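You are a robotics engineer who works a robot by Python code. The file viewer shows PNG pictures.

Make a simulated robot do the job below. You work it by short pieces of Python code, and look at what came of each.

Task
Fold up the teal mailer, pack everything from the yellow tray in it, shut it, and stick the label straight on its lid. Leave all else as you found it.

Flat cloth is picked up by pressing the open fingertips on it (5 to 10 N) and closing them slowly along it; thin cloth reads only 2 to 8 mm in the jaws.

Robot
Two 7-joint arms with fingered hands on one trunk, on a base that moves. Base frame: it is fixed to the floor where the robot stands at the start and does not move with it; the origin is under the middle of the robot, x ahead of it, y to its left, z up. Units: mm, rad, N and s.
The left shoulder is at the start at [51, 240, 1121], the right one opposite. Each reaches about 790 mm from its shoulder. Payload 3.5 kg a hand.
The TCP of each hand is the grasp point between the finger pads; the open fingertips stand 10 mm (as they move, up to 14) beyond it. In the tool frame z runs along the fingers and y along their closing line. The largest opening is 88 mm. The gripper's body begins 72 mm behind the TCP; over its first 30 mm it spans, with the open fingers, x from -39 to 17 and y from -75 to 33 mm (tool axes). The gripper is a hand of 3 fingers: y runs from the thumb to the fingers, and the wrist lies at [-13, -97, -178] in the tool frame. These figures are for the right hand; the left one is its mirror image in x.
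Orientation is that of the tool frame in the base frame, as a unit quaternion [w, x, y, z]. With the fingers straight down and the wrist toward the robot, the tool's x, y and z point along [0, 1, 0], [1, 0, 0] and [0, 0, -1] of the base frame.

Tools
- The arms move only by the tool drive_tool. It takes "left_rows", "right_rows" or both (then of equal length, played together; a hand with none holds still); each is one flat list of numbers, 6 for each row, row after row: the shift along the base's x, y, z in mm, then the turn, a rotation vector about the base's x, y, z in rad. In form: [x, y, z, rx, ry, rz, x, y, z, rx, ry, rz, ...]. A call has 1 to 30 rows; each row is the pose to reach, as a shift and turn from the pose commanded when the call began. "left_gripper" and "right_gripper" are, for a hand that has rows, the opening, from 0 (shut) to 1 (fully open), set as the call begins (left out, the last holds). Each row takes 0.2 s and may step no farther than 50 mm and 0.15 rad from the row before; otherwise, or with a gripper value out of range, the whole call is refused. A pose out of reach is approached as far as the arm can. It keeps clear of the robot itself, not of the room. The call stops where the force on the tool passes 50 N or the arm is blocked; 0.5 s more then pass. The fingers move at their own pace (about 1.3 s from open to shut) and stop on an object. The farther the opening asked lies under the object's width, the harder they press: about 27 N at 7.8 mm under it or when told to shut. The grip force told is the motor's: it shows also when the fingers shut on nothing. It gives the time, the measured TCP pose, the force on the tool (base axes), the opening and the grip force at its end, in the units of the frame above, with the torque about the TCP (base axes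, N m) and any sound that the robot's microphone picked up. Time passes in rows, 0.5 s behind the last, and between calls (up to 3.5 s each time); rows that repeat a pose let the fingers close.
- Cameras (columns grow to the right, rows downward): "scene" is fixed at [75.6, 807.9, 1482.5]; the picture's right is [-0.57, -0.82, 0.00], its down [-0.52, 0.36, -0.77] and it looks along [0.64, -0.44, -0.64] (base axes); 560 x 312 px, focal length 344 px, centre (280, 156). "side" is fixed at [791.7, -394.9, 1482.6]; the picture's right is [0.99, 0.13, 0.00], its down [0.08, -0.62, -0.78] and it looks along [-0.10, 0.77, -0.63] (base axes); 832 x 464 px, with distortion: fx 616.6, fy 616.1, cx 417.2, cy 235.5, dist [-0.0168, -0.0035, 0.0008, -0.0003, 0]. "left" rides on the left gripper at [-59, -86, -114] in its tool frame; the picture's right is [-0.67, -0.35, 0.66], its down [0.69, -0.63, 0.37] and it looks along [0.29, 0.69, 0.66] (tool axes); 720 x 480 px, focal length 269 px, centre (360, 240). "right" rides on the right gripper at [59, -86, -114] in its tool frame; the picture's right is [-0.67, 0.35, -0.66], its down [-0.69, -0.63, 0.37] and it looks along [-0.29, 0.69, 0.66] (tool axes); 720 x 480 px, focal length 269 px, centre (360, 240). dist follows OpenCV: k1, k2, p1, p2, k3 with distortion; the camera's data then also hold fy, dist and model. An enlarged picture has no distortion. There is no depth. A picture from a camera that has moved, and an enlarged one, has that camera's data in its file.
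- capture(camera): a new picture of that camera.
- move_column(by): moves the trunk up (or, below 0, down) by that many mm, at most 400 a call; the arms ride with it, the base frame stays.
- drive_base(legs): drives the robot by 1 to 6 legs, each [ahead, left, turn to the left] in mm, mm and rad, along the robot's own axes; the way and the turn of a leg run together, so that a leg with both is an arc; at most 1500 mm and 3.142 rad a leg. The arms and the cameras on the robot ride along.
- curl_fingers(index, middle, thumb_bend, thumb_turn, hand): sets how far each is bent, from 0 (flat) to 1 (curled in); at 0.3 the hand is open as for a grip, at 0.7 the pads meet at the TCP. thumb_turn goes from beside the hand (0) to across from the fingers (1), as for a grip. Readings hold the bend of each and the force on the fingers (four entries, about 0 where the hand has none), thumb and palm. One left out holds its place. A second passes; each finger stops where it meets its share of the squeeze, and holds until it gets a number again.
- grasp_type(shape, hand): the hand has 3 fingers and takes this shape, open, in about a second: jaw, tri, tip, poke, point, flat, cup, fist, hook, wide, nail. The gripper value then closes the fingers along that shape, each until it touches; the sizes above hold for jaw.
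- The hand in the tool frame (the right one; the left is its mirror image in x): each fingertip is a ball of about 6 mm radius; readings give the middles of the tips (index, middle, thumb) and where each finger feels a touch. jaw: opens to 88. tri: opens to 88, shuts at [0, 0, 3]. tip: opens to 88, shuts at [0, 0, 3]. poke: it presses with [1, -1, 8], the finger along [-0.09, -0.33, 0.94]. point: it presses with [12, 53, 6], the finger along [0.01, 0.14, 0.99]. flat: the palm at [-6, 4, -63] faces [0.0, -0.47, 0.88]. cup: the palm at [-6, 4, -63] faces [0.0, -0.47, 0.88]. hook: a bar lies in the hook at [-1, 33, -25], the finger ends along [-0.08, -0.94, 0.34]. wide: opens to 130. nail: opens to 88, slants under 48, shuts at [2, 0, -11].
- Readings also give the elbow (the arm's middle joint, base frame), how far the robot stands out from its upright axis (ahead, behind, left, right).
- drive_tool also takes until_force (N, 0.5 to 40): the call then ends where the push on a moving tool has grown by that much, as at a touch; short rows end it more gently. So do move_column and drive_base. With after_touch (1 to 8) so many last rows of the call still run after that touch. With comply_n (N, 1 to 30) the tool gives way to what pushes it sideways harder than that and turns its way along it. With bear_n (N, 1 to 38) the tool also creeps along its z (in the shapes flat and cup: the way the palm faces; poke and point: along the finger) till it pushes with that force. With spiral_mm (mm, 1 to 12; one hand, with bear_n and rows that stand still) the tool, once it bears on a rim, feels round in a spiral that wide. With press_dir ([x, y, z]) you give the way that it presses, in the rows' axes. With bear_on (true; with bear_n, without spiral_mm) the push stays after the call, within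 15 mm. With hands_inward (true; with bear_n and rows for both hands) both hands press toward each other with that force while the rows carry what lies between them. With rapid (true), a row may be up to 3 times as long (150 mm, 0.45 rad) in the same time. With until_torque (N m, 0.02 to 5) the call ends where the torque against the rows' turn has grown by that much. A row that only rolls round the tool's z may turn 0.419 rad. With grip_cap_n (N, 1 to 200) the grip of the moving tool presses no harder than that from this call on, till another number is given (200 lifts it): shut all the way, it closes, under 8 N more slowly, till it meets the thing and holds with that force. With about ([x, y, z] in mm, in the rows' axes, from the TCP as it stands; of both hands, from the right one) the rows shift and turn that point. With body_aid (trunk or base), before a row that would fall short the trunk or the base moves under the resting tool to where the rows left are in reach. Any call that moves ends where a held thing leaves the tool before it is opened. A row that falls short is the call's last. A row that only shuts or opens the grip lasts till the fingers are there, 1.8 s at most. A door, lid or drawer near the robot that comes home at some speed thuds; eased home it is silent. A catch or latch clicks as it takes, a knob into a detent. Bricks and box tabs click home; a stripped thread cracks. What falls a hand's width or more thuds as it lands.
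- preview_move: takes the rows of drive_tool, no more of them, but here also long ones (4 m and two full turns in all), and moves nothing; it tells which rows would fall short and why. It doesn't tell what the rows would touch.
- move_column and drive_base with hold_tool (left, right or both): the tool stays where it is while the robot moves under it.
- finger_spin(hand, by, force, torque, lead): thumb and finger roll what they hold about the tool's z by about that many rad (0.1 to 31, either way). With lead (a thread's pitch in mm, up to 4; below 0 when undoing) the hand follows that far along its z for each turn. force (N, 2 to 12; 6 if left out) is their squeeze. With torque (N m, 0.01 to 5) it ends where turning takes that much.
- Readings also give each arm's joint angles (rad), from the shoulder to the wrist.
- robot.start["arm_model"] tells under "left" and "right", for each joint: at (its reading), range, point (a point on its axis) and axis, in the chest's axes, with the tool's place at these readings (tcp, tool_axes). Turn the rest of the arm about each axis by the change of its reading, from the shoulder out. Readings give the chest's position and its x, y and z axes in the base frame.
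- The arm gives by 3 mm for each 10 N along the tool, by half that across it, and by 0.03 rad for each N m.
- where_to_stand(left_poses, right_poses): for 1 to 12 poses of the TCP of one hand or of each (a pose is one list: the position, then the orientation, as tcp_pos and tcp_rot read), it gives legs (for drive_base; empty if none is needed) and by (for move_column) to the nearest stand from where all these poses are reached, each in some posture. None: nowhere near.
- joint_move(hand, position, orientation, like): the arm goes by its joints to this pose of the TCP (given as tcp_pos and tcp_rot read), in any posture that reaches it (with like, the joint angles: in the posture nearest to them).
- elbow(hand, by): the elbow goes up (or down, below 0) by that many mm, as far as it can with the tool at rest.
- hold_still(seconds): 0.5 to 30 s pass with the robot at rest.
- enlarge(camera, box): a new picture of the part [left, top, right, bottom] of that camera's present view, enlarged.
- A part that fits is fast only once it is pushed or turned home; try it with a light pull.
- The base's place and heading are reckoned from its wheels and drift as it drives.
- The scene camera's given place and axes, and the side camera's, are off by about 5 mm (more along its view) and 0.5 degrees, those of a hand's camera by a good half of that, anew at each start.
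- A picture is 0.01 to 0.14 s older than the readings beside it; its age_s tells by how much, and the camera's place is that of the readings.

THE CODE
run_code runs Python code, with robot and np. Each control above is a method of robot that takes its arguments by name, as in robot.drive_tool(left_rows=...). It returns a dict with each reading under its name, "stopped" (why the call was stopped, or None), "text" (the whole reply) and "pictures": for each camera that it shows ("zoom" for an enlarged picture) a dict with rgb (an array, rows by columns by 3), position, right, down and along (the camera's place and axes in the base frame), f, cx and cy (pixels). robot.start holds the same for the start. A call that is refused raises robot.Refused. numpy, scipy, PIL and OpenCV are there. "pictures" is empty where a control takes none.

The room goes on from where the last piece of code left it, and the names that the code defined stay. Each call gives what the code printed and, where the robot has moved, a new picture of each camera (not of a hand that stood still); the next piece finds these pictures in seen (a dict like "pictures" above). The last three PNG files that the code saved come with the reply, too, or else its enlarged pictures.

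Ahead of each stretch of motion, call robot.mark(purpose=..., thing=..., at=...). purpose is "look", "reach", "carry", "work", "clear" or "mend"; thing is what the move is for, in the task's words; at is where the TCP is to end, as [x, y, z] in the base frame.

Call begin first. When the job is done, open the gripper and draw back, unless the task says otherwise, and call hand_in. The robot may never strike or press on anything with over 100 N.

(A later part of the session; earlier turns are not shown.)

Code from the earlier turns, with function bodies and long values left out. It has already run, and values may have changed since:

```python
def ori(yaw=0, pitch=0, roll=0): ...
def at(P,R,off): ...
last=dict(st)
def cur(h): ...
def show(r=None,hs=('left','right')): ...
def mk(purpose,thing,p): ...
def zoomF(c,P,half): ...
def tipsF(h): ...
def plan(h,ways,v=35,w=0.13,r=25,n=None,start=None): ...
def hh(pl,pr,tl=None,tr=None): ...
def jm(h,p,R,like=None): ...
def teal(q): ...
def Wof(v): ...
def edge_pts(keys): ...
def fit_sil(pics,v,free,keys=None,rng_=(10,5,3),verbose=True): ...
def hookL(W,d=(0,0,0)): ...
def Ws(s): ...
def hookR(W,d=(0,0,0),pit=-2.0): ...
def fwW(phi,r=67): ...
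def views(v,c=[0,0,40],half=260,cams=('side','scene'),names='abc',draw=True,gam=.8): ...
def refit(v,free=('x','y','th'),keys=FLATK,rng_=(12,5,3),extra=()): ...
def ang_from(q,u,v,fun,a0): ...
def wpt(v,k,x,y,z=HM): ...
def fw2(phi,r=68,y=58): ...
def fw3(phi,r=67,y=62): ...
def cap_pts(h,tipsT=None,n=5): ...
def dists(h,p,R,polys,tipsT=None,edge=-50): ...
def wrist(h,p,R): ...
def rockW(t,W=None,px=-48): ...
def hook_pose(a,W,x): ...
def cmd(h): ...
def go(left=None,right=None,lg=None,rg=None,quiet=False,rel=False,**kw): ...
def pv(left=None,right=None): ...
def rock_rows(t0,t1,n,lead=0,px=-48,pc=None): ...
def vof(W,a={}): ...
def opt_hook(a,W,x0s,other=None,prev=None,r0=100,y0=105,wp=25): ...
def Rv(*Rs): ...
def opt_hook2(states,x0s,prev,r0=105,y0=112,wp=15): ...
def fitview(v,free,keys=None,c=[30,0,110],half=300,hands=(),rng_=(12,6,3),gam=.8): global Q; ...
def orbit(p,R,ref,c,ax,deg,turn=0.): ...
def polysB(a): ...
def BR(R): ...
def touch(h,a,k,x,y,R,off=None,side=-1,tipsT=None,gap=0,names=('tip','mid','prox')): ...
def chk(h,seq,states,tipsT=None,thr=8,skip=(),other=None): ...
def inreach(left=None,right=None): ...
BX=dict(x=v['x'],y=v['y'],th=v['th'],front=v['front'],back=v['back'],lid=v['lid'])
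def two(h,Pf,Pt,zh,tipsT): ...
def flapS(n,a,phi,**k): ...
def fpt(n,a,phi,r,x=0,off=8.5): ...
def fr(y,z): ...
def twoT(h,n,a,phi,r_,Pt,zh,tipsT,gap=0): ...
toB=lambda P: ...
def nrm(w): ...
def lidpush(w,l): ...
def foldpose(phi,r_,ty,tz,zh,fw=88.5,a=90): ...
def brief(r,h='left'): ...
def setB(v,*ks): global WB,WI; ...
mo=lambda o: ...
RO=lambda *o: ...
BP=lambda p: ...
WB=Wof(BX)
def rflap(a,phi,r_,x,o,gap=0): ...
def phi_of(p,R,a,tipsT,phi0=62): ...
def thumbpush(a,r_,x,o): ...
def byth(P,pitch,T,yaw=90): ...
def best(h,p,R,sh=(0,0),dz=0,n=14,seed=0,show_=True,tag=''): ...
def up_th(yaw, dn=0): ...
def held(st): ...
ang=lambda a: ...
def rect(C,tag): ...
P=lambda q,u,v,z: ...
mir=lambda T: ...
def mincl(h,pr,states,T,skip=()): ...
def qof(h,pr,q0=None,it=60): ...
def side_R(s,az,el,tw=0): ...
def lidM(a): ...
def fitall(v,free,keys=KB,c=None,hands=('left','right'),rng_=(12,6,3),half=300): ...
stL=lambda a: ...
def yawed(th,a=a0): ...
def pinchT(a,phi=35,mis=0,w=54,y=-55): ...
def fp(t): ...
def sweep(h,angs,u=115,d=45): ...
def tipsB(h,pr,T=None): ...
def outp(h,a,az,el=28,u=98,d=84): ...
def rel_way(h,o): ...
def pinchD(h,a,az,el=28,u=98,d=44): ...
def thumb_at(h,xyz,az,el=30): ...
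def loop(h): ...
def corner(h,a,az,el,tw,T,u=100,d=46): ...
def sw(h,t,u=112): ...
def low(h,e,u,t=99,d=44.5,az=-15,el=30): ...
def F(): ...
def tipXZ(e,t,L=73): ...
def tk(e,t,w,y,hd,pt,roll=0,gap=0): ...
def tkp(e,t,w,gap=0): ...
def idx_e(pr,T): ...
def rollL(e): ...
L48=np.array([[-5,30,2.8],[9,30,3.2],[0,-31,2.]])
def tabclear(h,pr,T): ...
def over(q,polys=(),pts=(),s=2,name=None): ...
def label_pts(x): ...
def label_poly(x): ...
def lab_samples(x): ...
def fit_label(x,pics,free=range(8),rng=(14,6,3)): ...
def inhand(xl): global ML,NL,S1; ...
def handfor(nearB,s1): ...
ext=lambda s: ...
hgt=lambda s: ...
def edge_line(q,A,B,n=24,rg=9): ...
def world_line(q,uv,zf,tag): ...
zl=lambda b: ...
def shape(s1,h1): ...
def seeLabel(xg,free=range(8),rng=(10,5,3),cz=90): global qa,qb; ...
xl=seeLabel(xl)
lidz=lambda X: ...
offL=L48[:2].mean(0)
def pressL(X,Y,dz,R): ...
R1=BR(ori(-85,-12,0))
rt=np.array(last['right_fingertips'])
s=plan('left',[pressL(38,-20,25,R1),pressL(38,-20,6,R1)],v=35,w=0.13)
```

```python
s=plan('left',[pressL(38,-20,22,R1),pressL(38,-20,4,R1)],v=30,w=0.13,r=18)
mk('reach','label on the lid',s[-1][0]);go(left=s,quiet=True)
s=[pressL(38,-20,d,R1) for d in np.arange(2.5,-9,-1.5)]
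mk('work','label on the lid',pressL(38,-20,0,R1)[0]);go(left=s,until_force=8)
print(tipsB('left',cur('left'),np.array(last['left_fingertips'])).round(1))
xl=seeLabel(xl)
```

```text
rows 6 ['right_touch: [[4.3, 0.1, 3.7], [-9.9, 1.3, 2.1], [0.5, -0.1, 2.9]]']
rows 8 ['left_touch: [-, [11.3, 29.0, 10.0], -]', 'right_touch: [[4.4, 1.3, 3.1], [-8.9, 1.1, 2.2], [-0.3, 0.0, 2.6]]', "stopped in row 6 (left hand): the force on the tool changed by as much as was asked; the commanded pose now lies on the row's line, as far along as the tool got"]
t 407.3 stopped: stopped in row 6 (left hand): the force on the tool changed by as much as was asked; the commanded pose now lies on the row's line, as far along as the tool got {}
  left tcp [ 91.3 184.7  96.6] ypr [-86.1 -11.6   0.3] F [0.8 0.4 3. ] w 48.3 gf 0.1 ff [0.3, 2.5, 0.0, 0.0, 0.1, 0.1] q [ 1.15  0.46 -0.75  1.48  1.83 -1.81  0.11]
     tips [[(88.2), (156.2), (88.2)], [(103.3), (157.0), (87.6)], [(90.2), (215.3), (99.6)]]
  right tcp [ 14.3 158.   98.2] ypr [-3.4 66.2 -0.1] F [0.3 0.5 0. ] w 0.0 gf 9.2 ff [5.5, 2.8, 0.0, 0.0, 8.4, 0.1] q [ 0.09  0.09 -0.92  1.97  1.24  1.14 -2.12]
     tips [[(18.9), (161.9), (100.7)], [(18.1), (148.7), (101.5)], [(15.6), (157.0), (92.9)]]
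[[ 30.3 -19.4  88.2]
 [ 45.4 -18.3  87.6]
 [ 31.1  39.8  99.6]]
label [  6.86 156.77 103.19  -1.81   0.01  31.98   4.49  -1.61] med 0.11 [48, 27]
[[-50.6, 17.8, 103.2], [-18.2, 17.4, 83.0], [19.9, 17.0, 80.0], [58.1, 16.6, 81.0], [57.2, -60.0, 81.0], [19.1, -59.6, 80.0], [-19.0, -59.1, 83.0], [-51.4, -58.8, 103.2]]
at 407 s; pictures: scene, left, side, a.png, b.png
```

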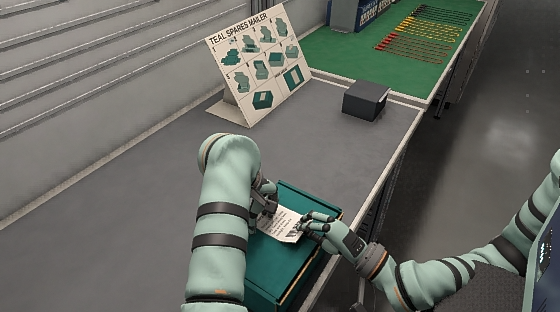

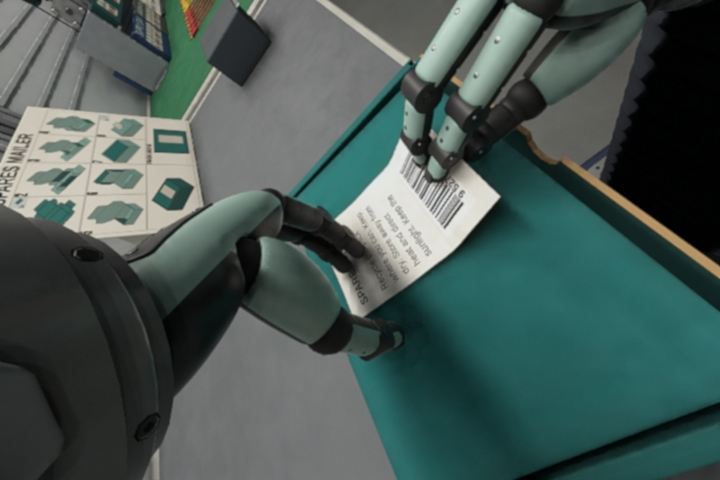

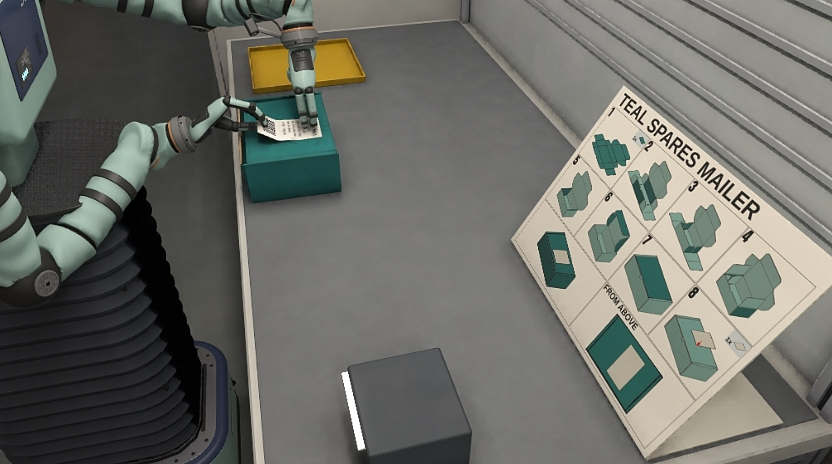

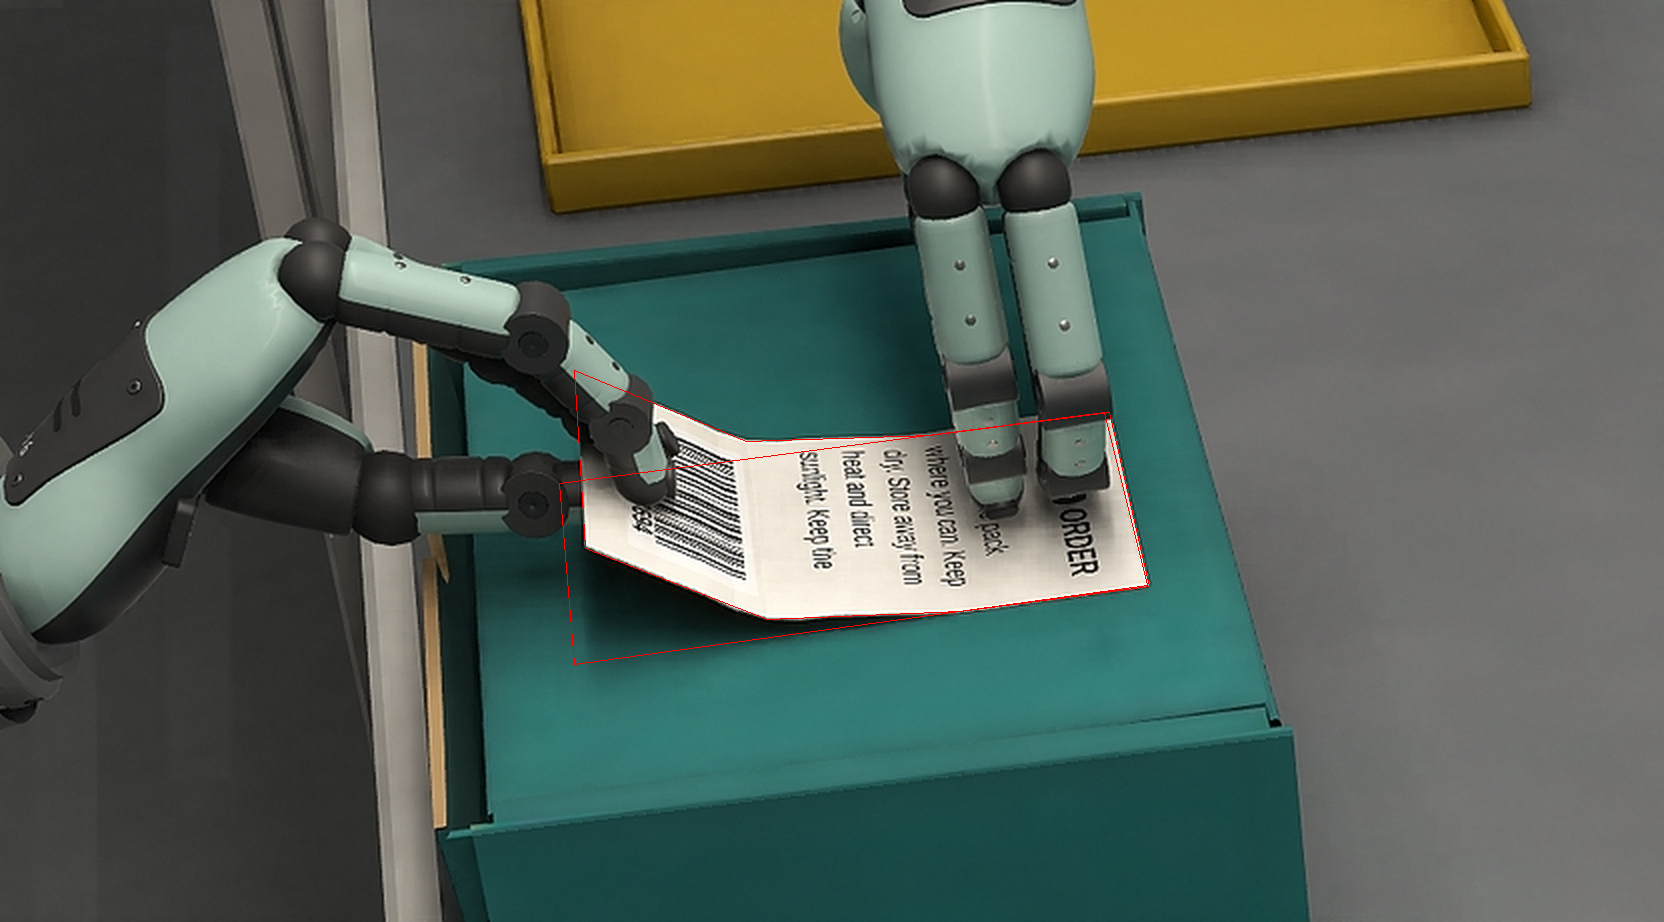

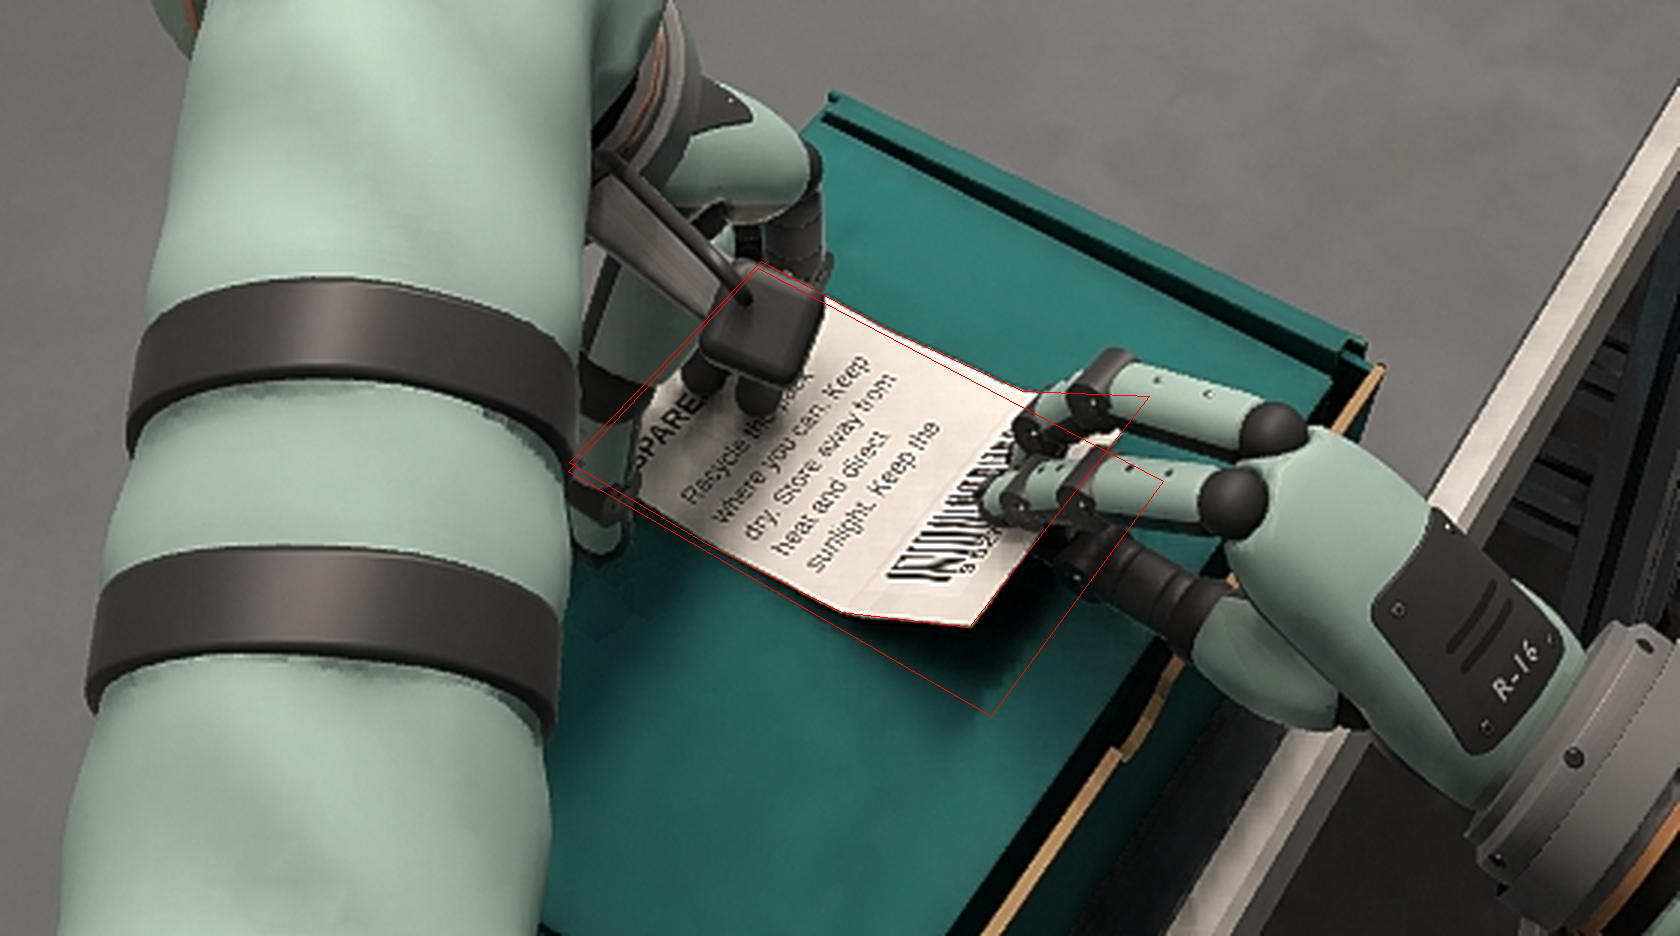

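```python
pr0,Rr0=cur('right')
Tr=np.array([[5,13,3],[-9,13,3],[0,-14,3.]])
dB=lambda v:WB[:3,:3]@np.array(v,float)
ways=[(pr0+dB([-18,0,4]),Rr0),(pr0+dB([-36,-8,10]),Rr0),(pr0+dB([-48,-70,35]),BR(ori(5,58,0))),(np.array([-25.,-20,165]),ori(10,45,0))]
sR=[(pr0,Rr0),(pr0+dB([-2,0,1]),Rr0),(pr0+dB([-8,0,2]),Rr0)]
sR+=plan('right',ways[:2],v=14,start=sR[-1],r=8)
sR+=plan('right',ways[2:],v=35,start=sR[-1])
chk('right',sR,[BX]*len(sR),Tr,thr=12)
inreach(right=sR)
```

```text
0 [ 14. 158.  98.] [-3.4 66.2 -0.1] {'lid:thumb': -1.9, 'lid:ttip': -1.1, 'front:thumb': -0.6, 'tuck:thumb': 0.4, 'tuck:ttip': 4.6} 
1 [ 12. 158.  99.] [-3.4 66.2 -0.1] {'lid:thumb': -0.9, 'front:thumb': -0.2, 'lid:ttip': -0.1, 'tuck:thumb': 1.2, 'tuck:ttip': 3.7} 
2 [  6. 158. 100.] [-3.4 66.2 -0.1] {'front:thumb': -0.3, 'lid:thumb': 0.3, 'tuck:thumb': 0.7, 'lid:ttip': 1.1, 'tuck:ttip': 1.5} 
3 [ -4. 158. 102.] [-3.4 66.2 -0.1] {'front:thumb': -0.4, 'front:ttip': 0.4, 'lid:ttip': 3.6, 'tuck:ttip': 3.7, 'lid:thumb': 4.6} 
4 [-13. 155. 105.] [-3.4 66.2 -0.1] {'front:ttip': 3.0, 'front:thumb': 3.6, 'lid:ttip': 6.9, 'tuck:ttip': 6.9} 
5 [-22. 151. 108.] [-3.4 66.2 -0.1] {'front:ttip': 6.4, 'front:thumb': 11.5} 
6 [-28. 123. 119.] [-0.2 62.6 -0.2] {} 
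7 [-33.  96. 130.] [ 2.9 58.9 -0.1] {} 
8 [-33.  67. 140.] [ 5.1 55.4 -0.1] {} 
9 [-30.  38. 148.] [ 6.7 51.9 -0.2] {} 
10 [-28.   9. 157.] [ 8.4 48.4 -0.1] {} 
11 [-25. -20. 165.] [10. 45.  0.] {} 
preview 12 ['right hand would fall short: row 10, 11, 12 (row 10: joint 4, 7 at its end (1 is at the shoulder); short by 28.0 mm and 0.052 rad; the last pose is in reach with the trunk moved by 100.0 mm; with body_aid the robot looks for a place from which the rows are in reach)']
at 407 s; pictures: scene, side
```

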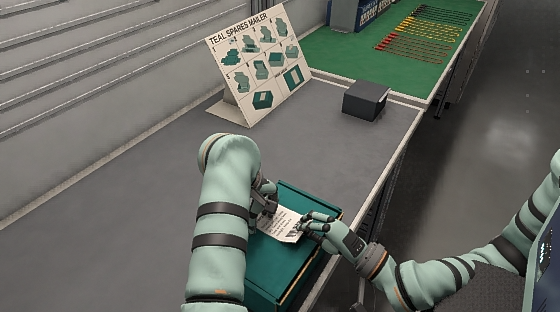

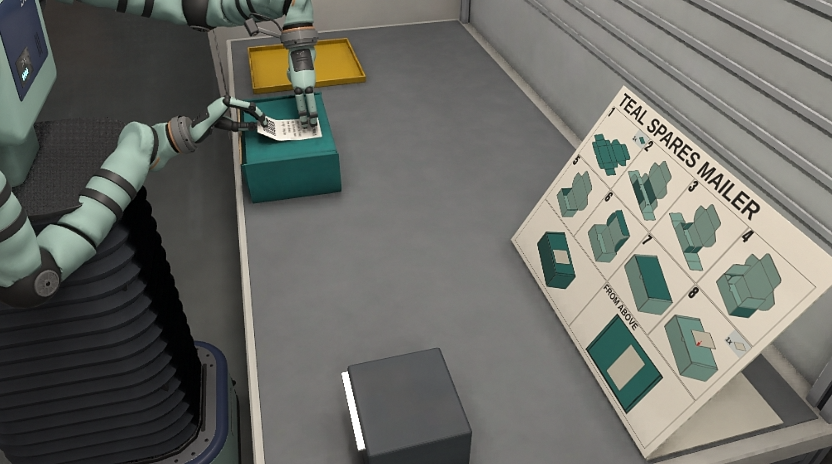

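```python
sR0=[(pr0+dB(v),Rr0) for v in([0,0,2],[-2,0,5],[-9,0,8],[-20,0,11],[-33,-4,15])]
for end in [(np.array([25.,-40,160]),ori(10,40,0)),(np.array([40.,-60,160]),ori(15,30,0)),(np.array([40.,-60,150]),ori(0,40,0))]:
    sR=sR0+plan('right',[(pr0+dB([-44,-50,26]),BR(ori(-2,62,0))),(pr0+dB([-25,-130,45]),BR(ori(3,52,0))),end],v=35,start=sR0[-1])
    print(inreach(right=sR))
chk('right',sR,[BX]*len(sR),Tr,thr=12)
```

```text
preview 12 ['right hand would fall short: row 10, 11, 12 (row 10: joint 4, 7 at its end (1 is at the shoulder); short by 28.0 mm and 0.087 rad; another posture of the arm reaches the last pose; with body_aid the robot looks for a place from which the rows are in reach)']
False
preview 13 ['right hand would fall short: row 10, 11, 12, 13 (row 10: joint 4, 7 at its end (1 is at the shoulder); short by 31.0 mm and 0.122 rad; another posture of the arm reaches the last pose; with body_aid the robot looks for a place from which the rows are in reach)']
False
preview 12 ['right hand would fall short: row 9, 10, 11, 12 (row 9: joint 4, 7 at its end (1 is at the shoulder); short by 9.0 mm and 0.017 rad; another posture of the arm reaches the last pose; with body_aid the robot looks for a place from which the rows are in reach)']
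False
0 [ 14. 158. 100.] [-3.4 66.2 -0.1] {'lid:thumb': 0.1, 'lid:ttip': 0.9, 'front:thumb': 1.3, 'tuck:thumb': 2.4, 'tuck:ttip': 5.8} 
1 [ 12. 158. 103.] [-3.4 66.2 -0.1] {'lid:thumb': 3.1, 'front:thumb': 3.7, 'lid:ttip': 3.9, 'tuck:thumb': 5.0, 'tuck:ttip': 6.8} 
2 [  5. 158. 106.] [-3.4 66.2 -0.1] {'front:thumb': 5.2, 'lid:thumb': 6.3, 'tuck:thumb': 6.4, 'lid:ttip': 7.1, 'tuck:ttip': 7.2} 
3 [ -6. 158. 109.] [-3.4 66.2 -0.1] {'front:thumb': 6.0, 'front:ttip': 6.8, 'lid:ttip': 10.5, 'tuck:ttip': 10.5, 'lid:thumb': 11.6} 
4 [-19. 155. 113.] [-3.4 66.2 -0.1] {'front:ttip': 11.2} 
5 [-27. 123. 121.] [-3.2 63.3 -0. ] {} 
6 [-26.  90. 129.] [-2.  59.7 -0.1] {} 
7 [-20.  58. 136.] [-0.1 55.7 -0.1] {} 
8 [-10.  27. 143.] [ 1.4 51.7 -0. ] {} 
9 [  5.  -3. 146.] [ 1.2 47.8  0. ] {} 
10 [ 23. -31. 148.] [ 0.6 43.9  0. ] {} 
11 [ 40. -60. 150.] [-0. 40.  0.] {}
at 407 s; pictures: scene, side
```

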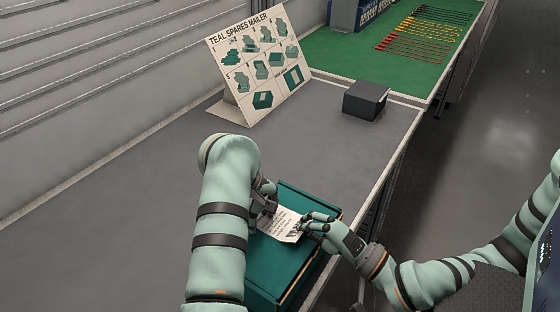

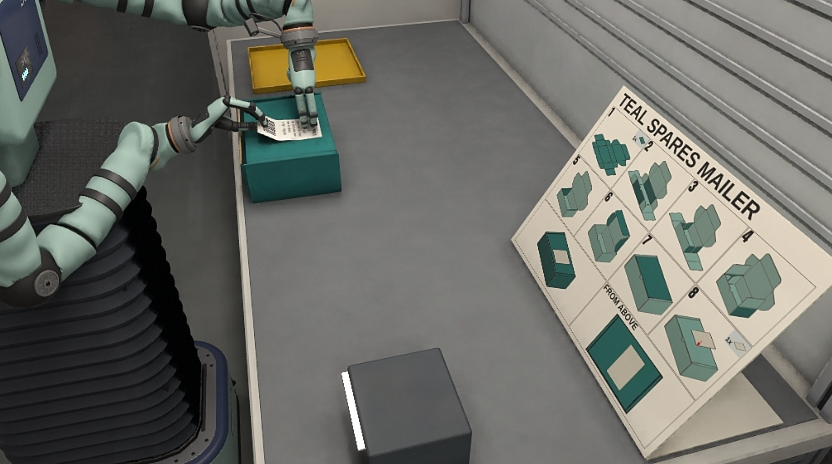

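```python
pl0,Rl0=cur('left')
sL=[(pl0+np.array([0,0,-2.0]),R1),(pl0+np.array([0,0,-2.8]),R1)]
mk('work','label on the lid',sL[-1][0]);go(left=sL)
if not last['stopped']:
    mk('clear','label',sR0[-1][0]);go(right=sR0,rg=0.13,grip_cap_n=200)
xl=seeLabel(xl,rng=(20,8,3))
```

```text
rows 2 ['left_touch: [[-8.2, 32.2, 9.6], [11.4, 29.5, 9.4], -]', 'right_touch: [[3.6, 0.6, 3.5], [-9.0, 0.9, 1.6], [-0.5, 0.5, 2.9]]']
t 407.9 stopped: None {}
  left tcp [ 91.2 184.1  96.8] ypr [-86.1 -12.1  -0.2] F [ 1.9 -0.6  6.6] w 48.5 gf 0.0 ff [0.7, 5.3, 0.1, 0.1, 0.0, 0.1] q [ 1.16  0.46 -0.75  1.48  1.84 -1.82  0.11]
     tips [[(88.1), (155.7), (88.2)], [(101.7), (155.3), (86.9)], [(90.3), (214.7), (100.0)]]
  right tcp [ 14.2 158.   98.3] ypr [-3.4 66.2 -0.1] F [-0.   1.   0.2] w 0.0 gf 9.3 ff [5.7, 2.8, 0.0, 0.0, 8.4, 0.0] q [ 0.09  0.09 -0.92  1.97  1.24  1.14 -2.12]
     tips [[(18.8), (161.8), (100.8)], [(18.0), (148.7), (101.6)], [(15.4), (156.9), (93.0)]]
rows 5 ['left_touch: [-, [12.9, 28.8, 10.3], -]', 'right_touch: [-, -, [0.5, -5.4, 1.9]]']
t 410.1 stopped: None {}
  left tcp [ 90.1 184.5  96.3] ypr [-86.1 -12.   -0.3] F [-2.3 -0.3  4.8] w 48.0 gf 0.2 ff [0.1, 5.9, 0.0, 0.1, 0.1, 0.1] q [ 1.16  0.46 -0.75  1.48  1.84 -1.82  0.11]
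     tips [[(87.0), (156.1), (87.8)], [(100.8), (156.8), (87.3)], [(89.2), (215.1), (99.5)]]
  right tcp [-18.3 153.4 114.1] ypr [-3.4 66.2 -0.1] F [-0.1  0.6  0.2] w 10.5 gf 0.1 ff [0.0, 0.1, 0.0, 0.0, 0.7, 0.0] q [ 0.    0.1  -0.97  2.08  1.21  1.14 -2.18]
     tips [[(-9.4), (157.8), (123.3)], [(-10.4), (144.8), (123.9)], [(-20.3), (152.7), (101.5)]]
label [  5.78 153.6   98.66  -0.69  -0.03  15.94  10.93 128.01] med 0.12 [38, 41]
[[-52.4, 14.6, 98.6], [-15.7, 14.9, 88.2], [21.9, 15.3, 80.9], [-1.7, 15.0, 50.8], [-1.0, -61.6, 50.8], [22.5, -61.3, 80.9], [-15.0, -61.7, 88.2], [-51.7, -62.0, 98.7]]
at 410 s; pictures: scene, right, side, a.png, b.png
```

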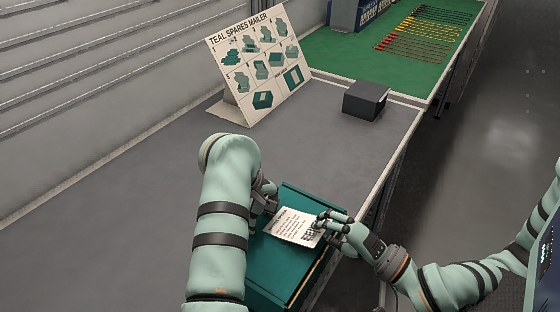

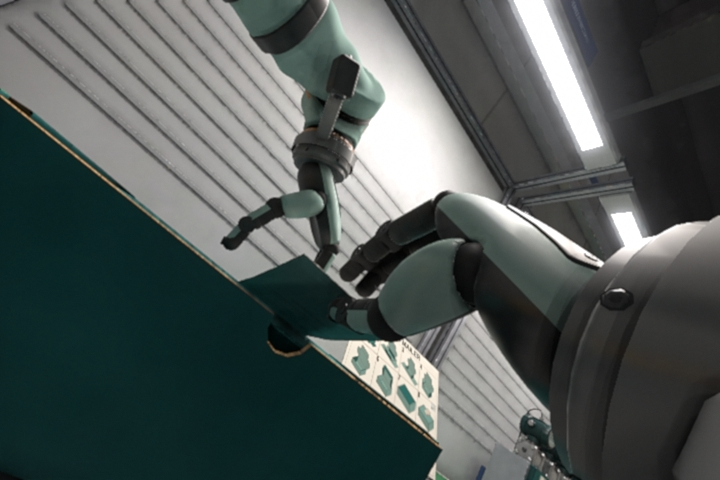

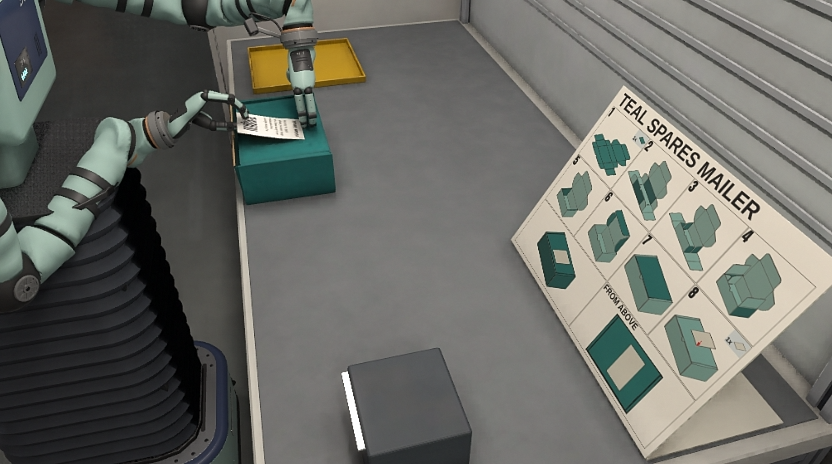

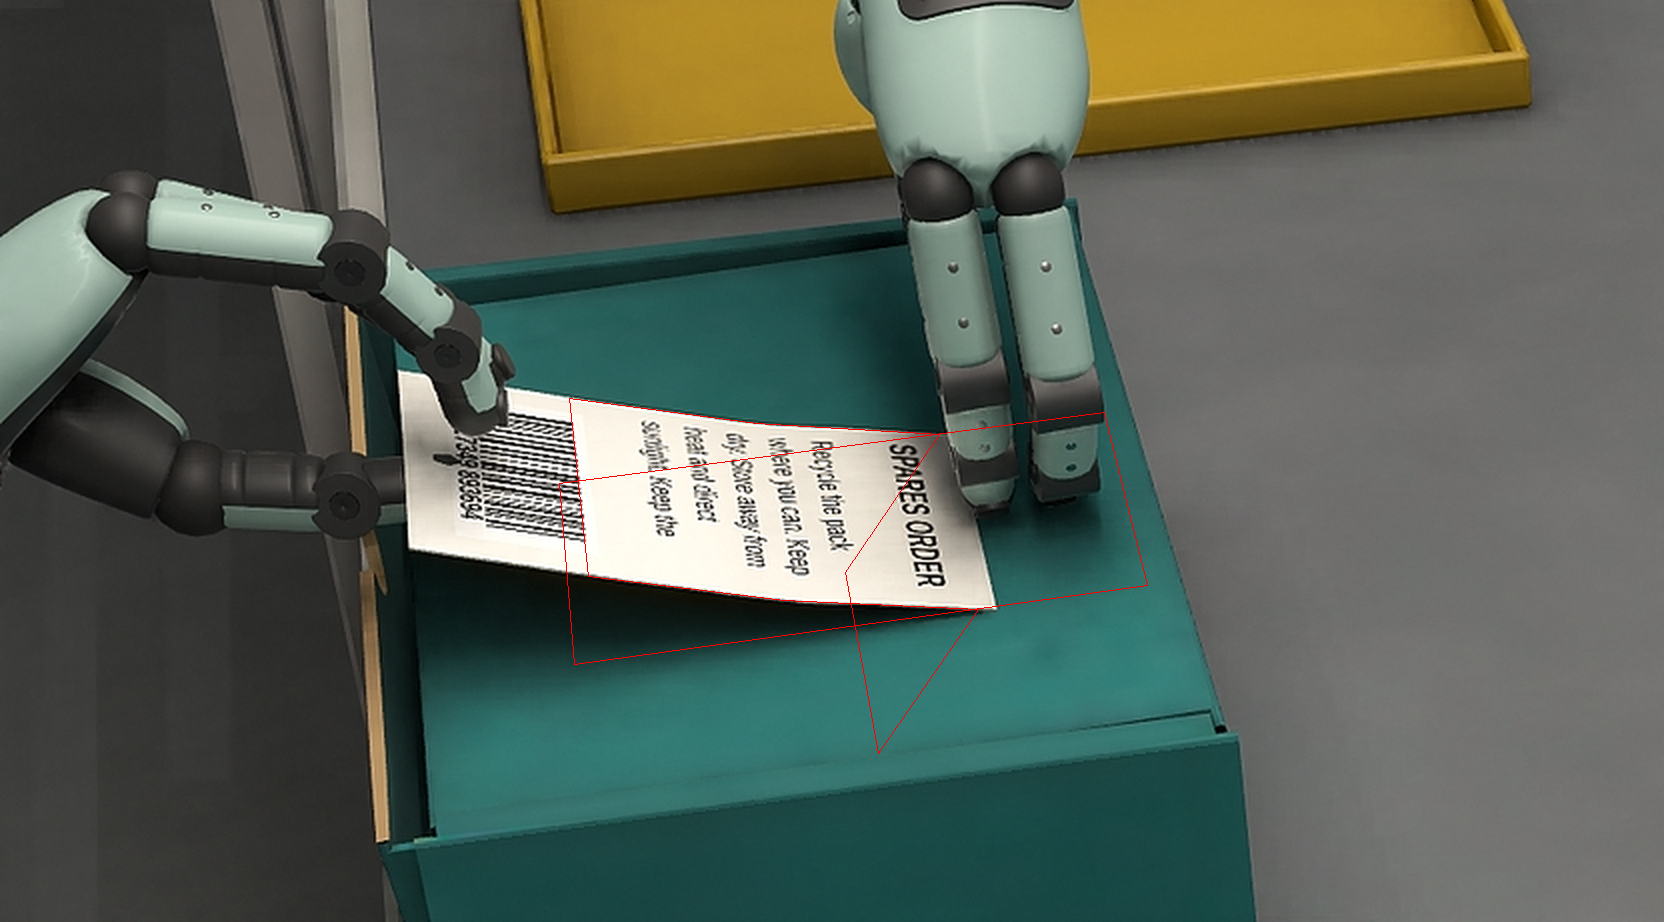

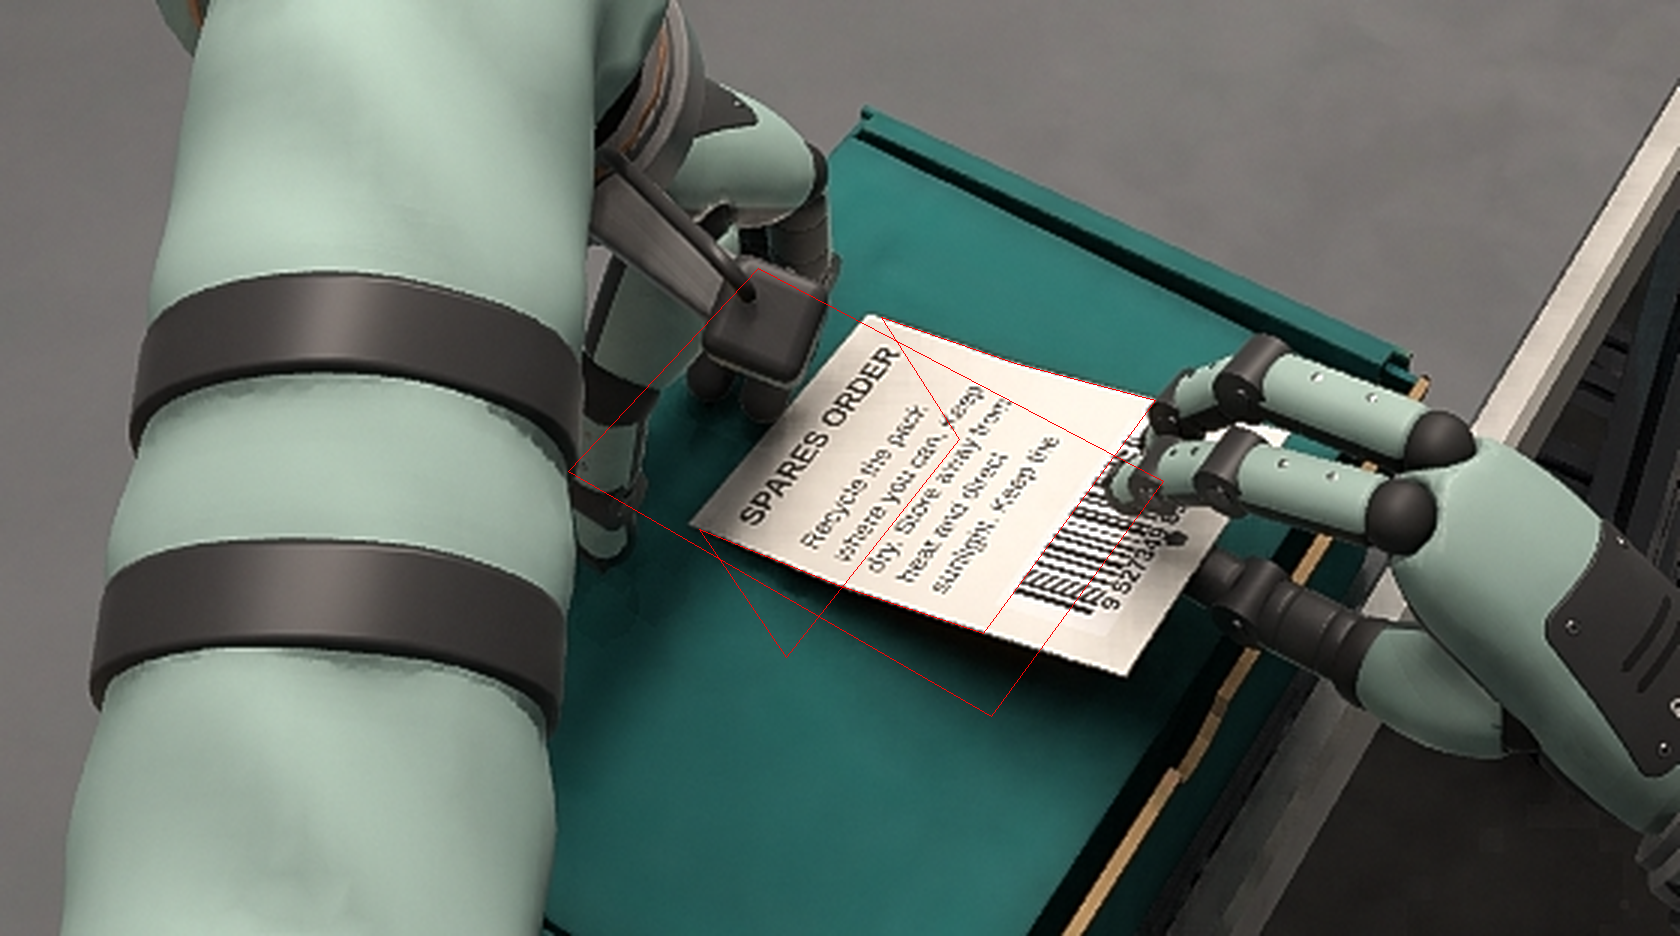

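```python
from PIL import Image
tp=tipsF('right')[2]
q1=zoomF('side',tp,60);q2=zoomF('scene',tp,60);q3=zoomF('right',tp,45);q4=zoomF('left',tp,60)
def sv(q,n,s=2,g=1.0):
    a=(255*(q['rgb']/255.)**g).astype(np.uint8);Image.fromarray(a).resize((int(a.shape[1]*s),int(a.shape[0]*s)),Image.LANCZOS).save(n)
sv(q1,'a.png',1.6);sv(q3,'b.png',1.8,0.55);sv(q4,'c.png',1.8,0.8)
print(last['right_fingertips'],{k:v for k,v in last.items() if 'bend' in k or 'curl' in k})
print(last['text'])
```

```text
[[4.9, 11.9, 4.2], [-8.2, 12.4, 3.7], [-0.8, -12.3, 3.3]] {'left_bend': [0.48, 0.49, 0.48, 1.0], 'right_bend': [0.64, 0.65, 0.65, 1.0]}
time_s: 410.1
left_tcp_pos: [451.5, 589.8, 955.8]
left_tcp_rot: [-0.101, 0.968, 0.227, -0.026]
left_wrist_force: [-2.0, -1.2, 4.8]
left_ft_torque: [-0.13, -0.16, -0.01]
left_gripper_width: 48.0
left_gripper_force: 0.2
left_shape: jaw
left_bend: [0.48, 0.49, 0.48, 1.0]
left_finger forces: [0.1, 5.9, 0.0, 0.1, 0.1, 0.1]
left_fingertips: [[-5.0, 29.3, 2.5], [8.9, 29.6, 2.9], [1.1, -30.6, 3.2]]
left_touch: [-, [12.9, 28.8, 10.3], -]
left_joint angles: [1.155, 0.461, -0.75, 1.478, 1.845, -1.815, 0.108]
left_elbow: [198.6, 786.8, 1076.3]
right_tcp_pos: [363.3, 519.5, 973.6]
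right_tcp_rot: [0.317, 0.485, 0.683, 0.445]
right_wrist_force: [-0.3, 0.5, 0.2]
right_ft_torque: [0.0, -0.02, 0.0]
right_gripper_width: 10.5
right_gripper_force: 0.1
right_shape: jaw
right_bend: [0.64, 0.65, 0.65, 1.0]
right_finger forces: [0.0, 0.1, 0.0, 0.0, 0.7, 0.0]
right_fingertips: [[4.9, 11.9, 4.2], [-8.2, 12.4, 3.7], [-0.8, -12.3, 3.3]]
right_touch: [-, -, [0.5, -5.4, 1.9]]
right_joint angles: [0.005, 0.099, -0.97, 2.082, 1.208, 1.136, -2.18]
right_elbow: [114.0, 175.0, 879.9]
right joints allow a turn about the tool's z of: [0.349, -0.698]
trunk travel left (down, up): [-261.0, 193.0]
robot x, y, heading: [-3.6, 392.7, 0.379]
stands out: [558.0, 251.0, 369.0, 321.0]
chest position: [-2.0, 392.5, 1184.3]
chest axes: [[0.9246, 0.3671, -0.1014], [-0.3691, 0.9294, -0.0002], [0.0942, 0.0377, 0.9948]]
at 410 s; pictures: a.png, b.png, c.png
```

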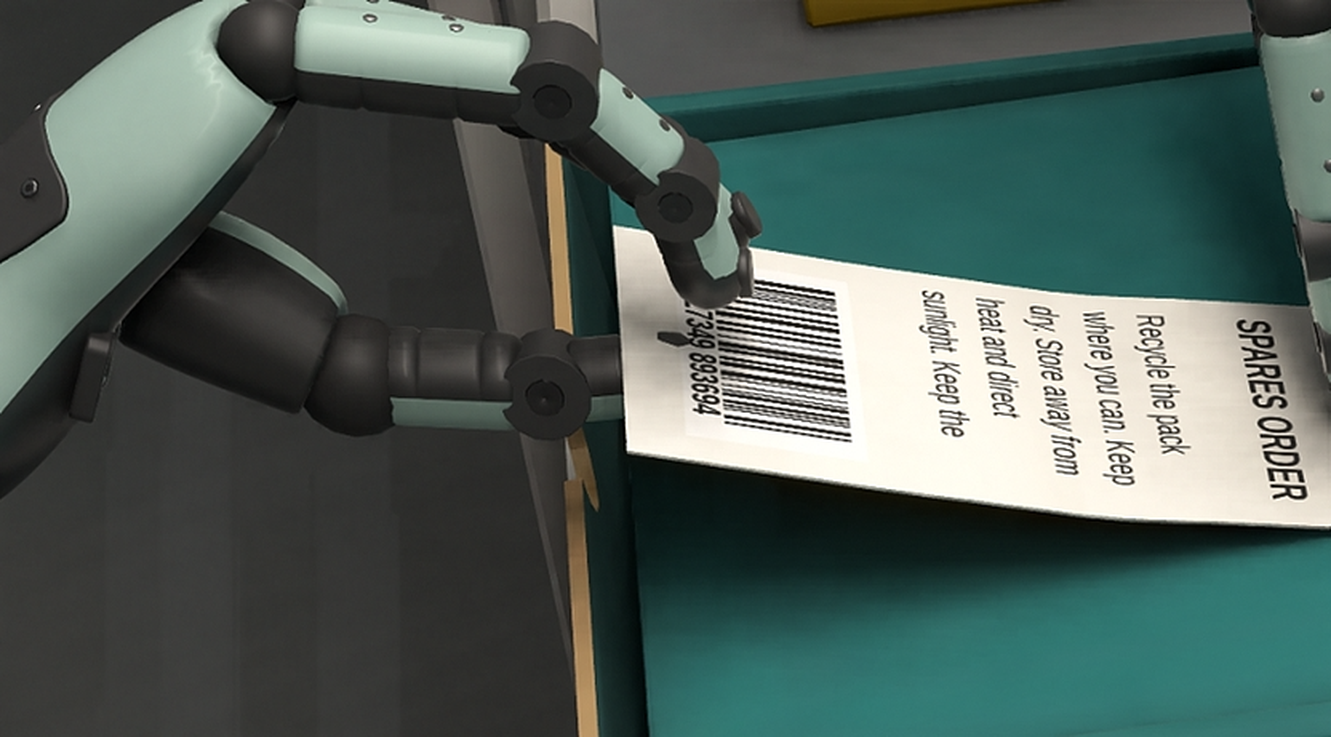

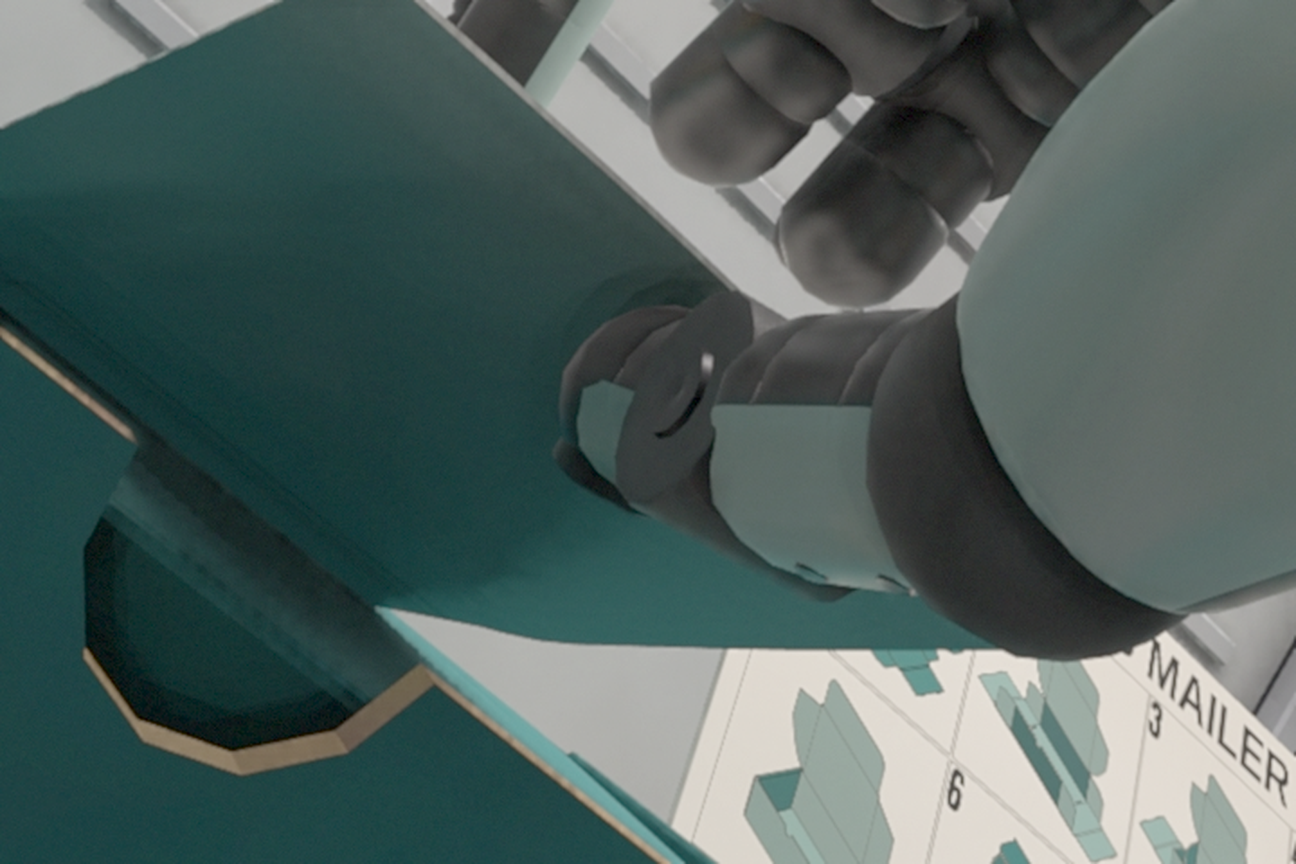

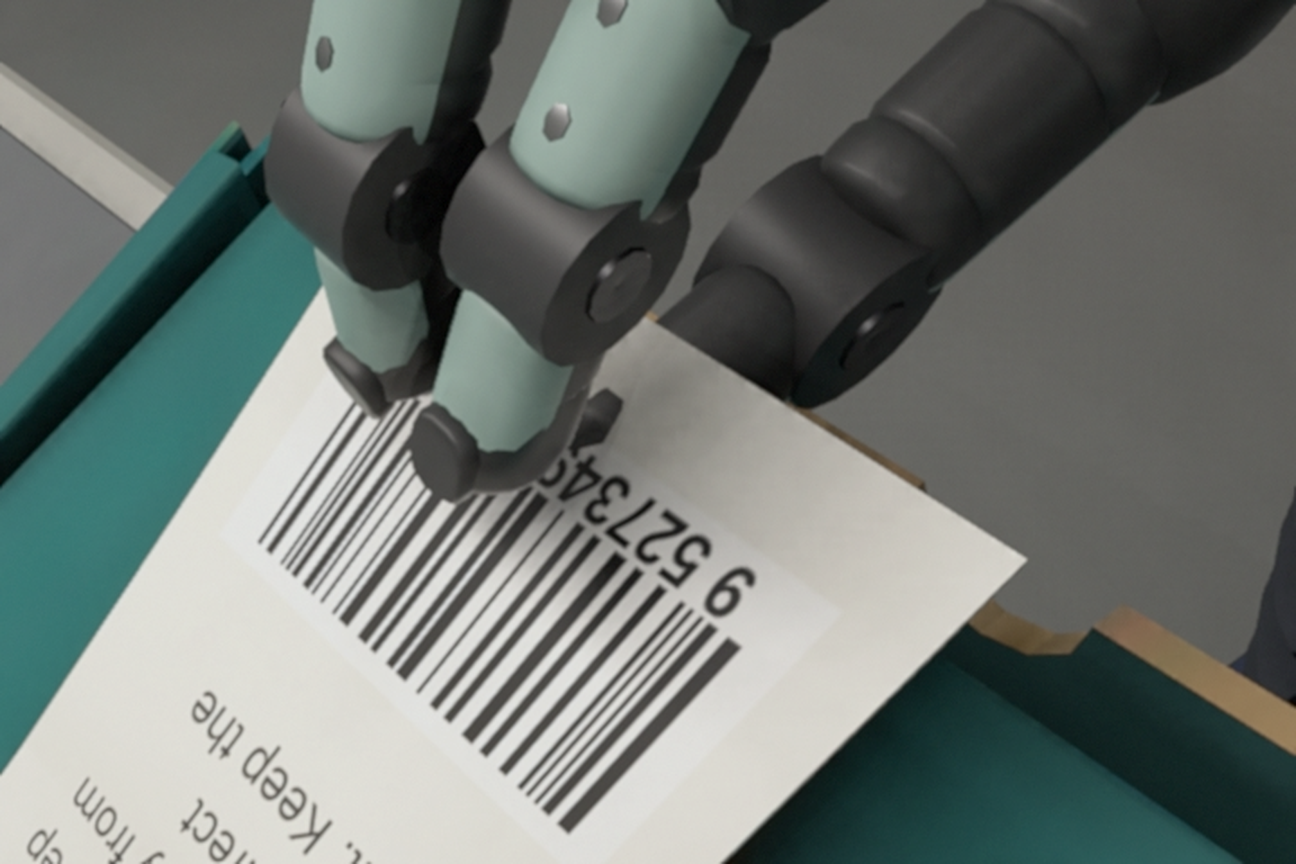

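```python
BXold=dict(BX)
v=dict(BX);v['x']-=13
v=fitall(v,('x','y','th'),c=[45,176,60],hands=(),half=230)
print({k:round(v[k],1) for k in('x','y','th','front','lid')})
setB(v)
xl=seeLabel(np.array([-31.,154,109,-0.7,0,16,16,11]),rng=(10,5,3))
print(tipsB('right',cur('right'),np.array(last['right_fingertips'])).round(1))
print(tipsB('left',cur('left'),np.array(last['left_fingertips'])).round(1))
```

```text
{'x': 45.01, 'y': 172.87, 'th': -0.35} med 0.89 {'floor': 51, 'outR': 75, 'outL': 17, 'back': 51, 'lid': 37, 'front': 40, 'dustR': 2}
{'x': 45.0, 'y': 172.9, 'th': -0.3, 'front': 85.5, 'lid': 91.4}
label [-27.1  153.67 109.26  -0.5    0.02  17.51  16.05   9.99] med 0.09 [49, 42]
[[-71.9, 18.7, 109.3], [-35.5, 18.6, 97.8], [1.3, 18.5, 87.2], [38.9, 18.4, 80.6], [38.7, -58.2, 80.6], [1.1, -58.1, 87.2], [-35.7, -58.0, 97.8], [-72.1, -57.9, 109.2]]
[[-54.3 -15.4 123.3]
 [-55.3 -28.4 123.9]
 [-65.2 -20.5 101.5]]
[[ 42.1 -16.5  87.8]
 [ 55.9 -15.7  87.3]
 [ 43.9  42.5  99.5]]
at 410 s; pictures: a.png, b.png
```

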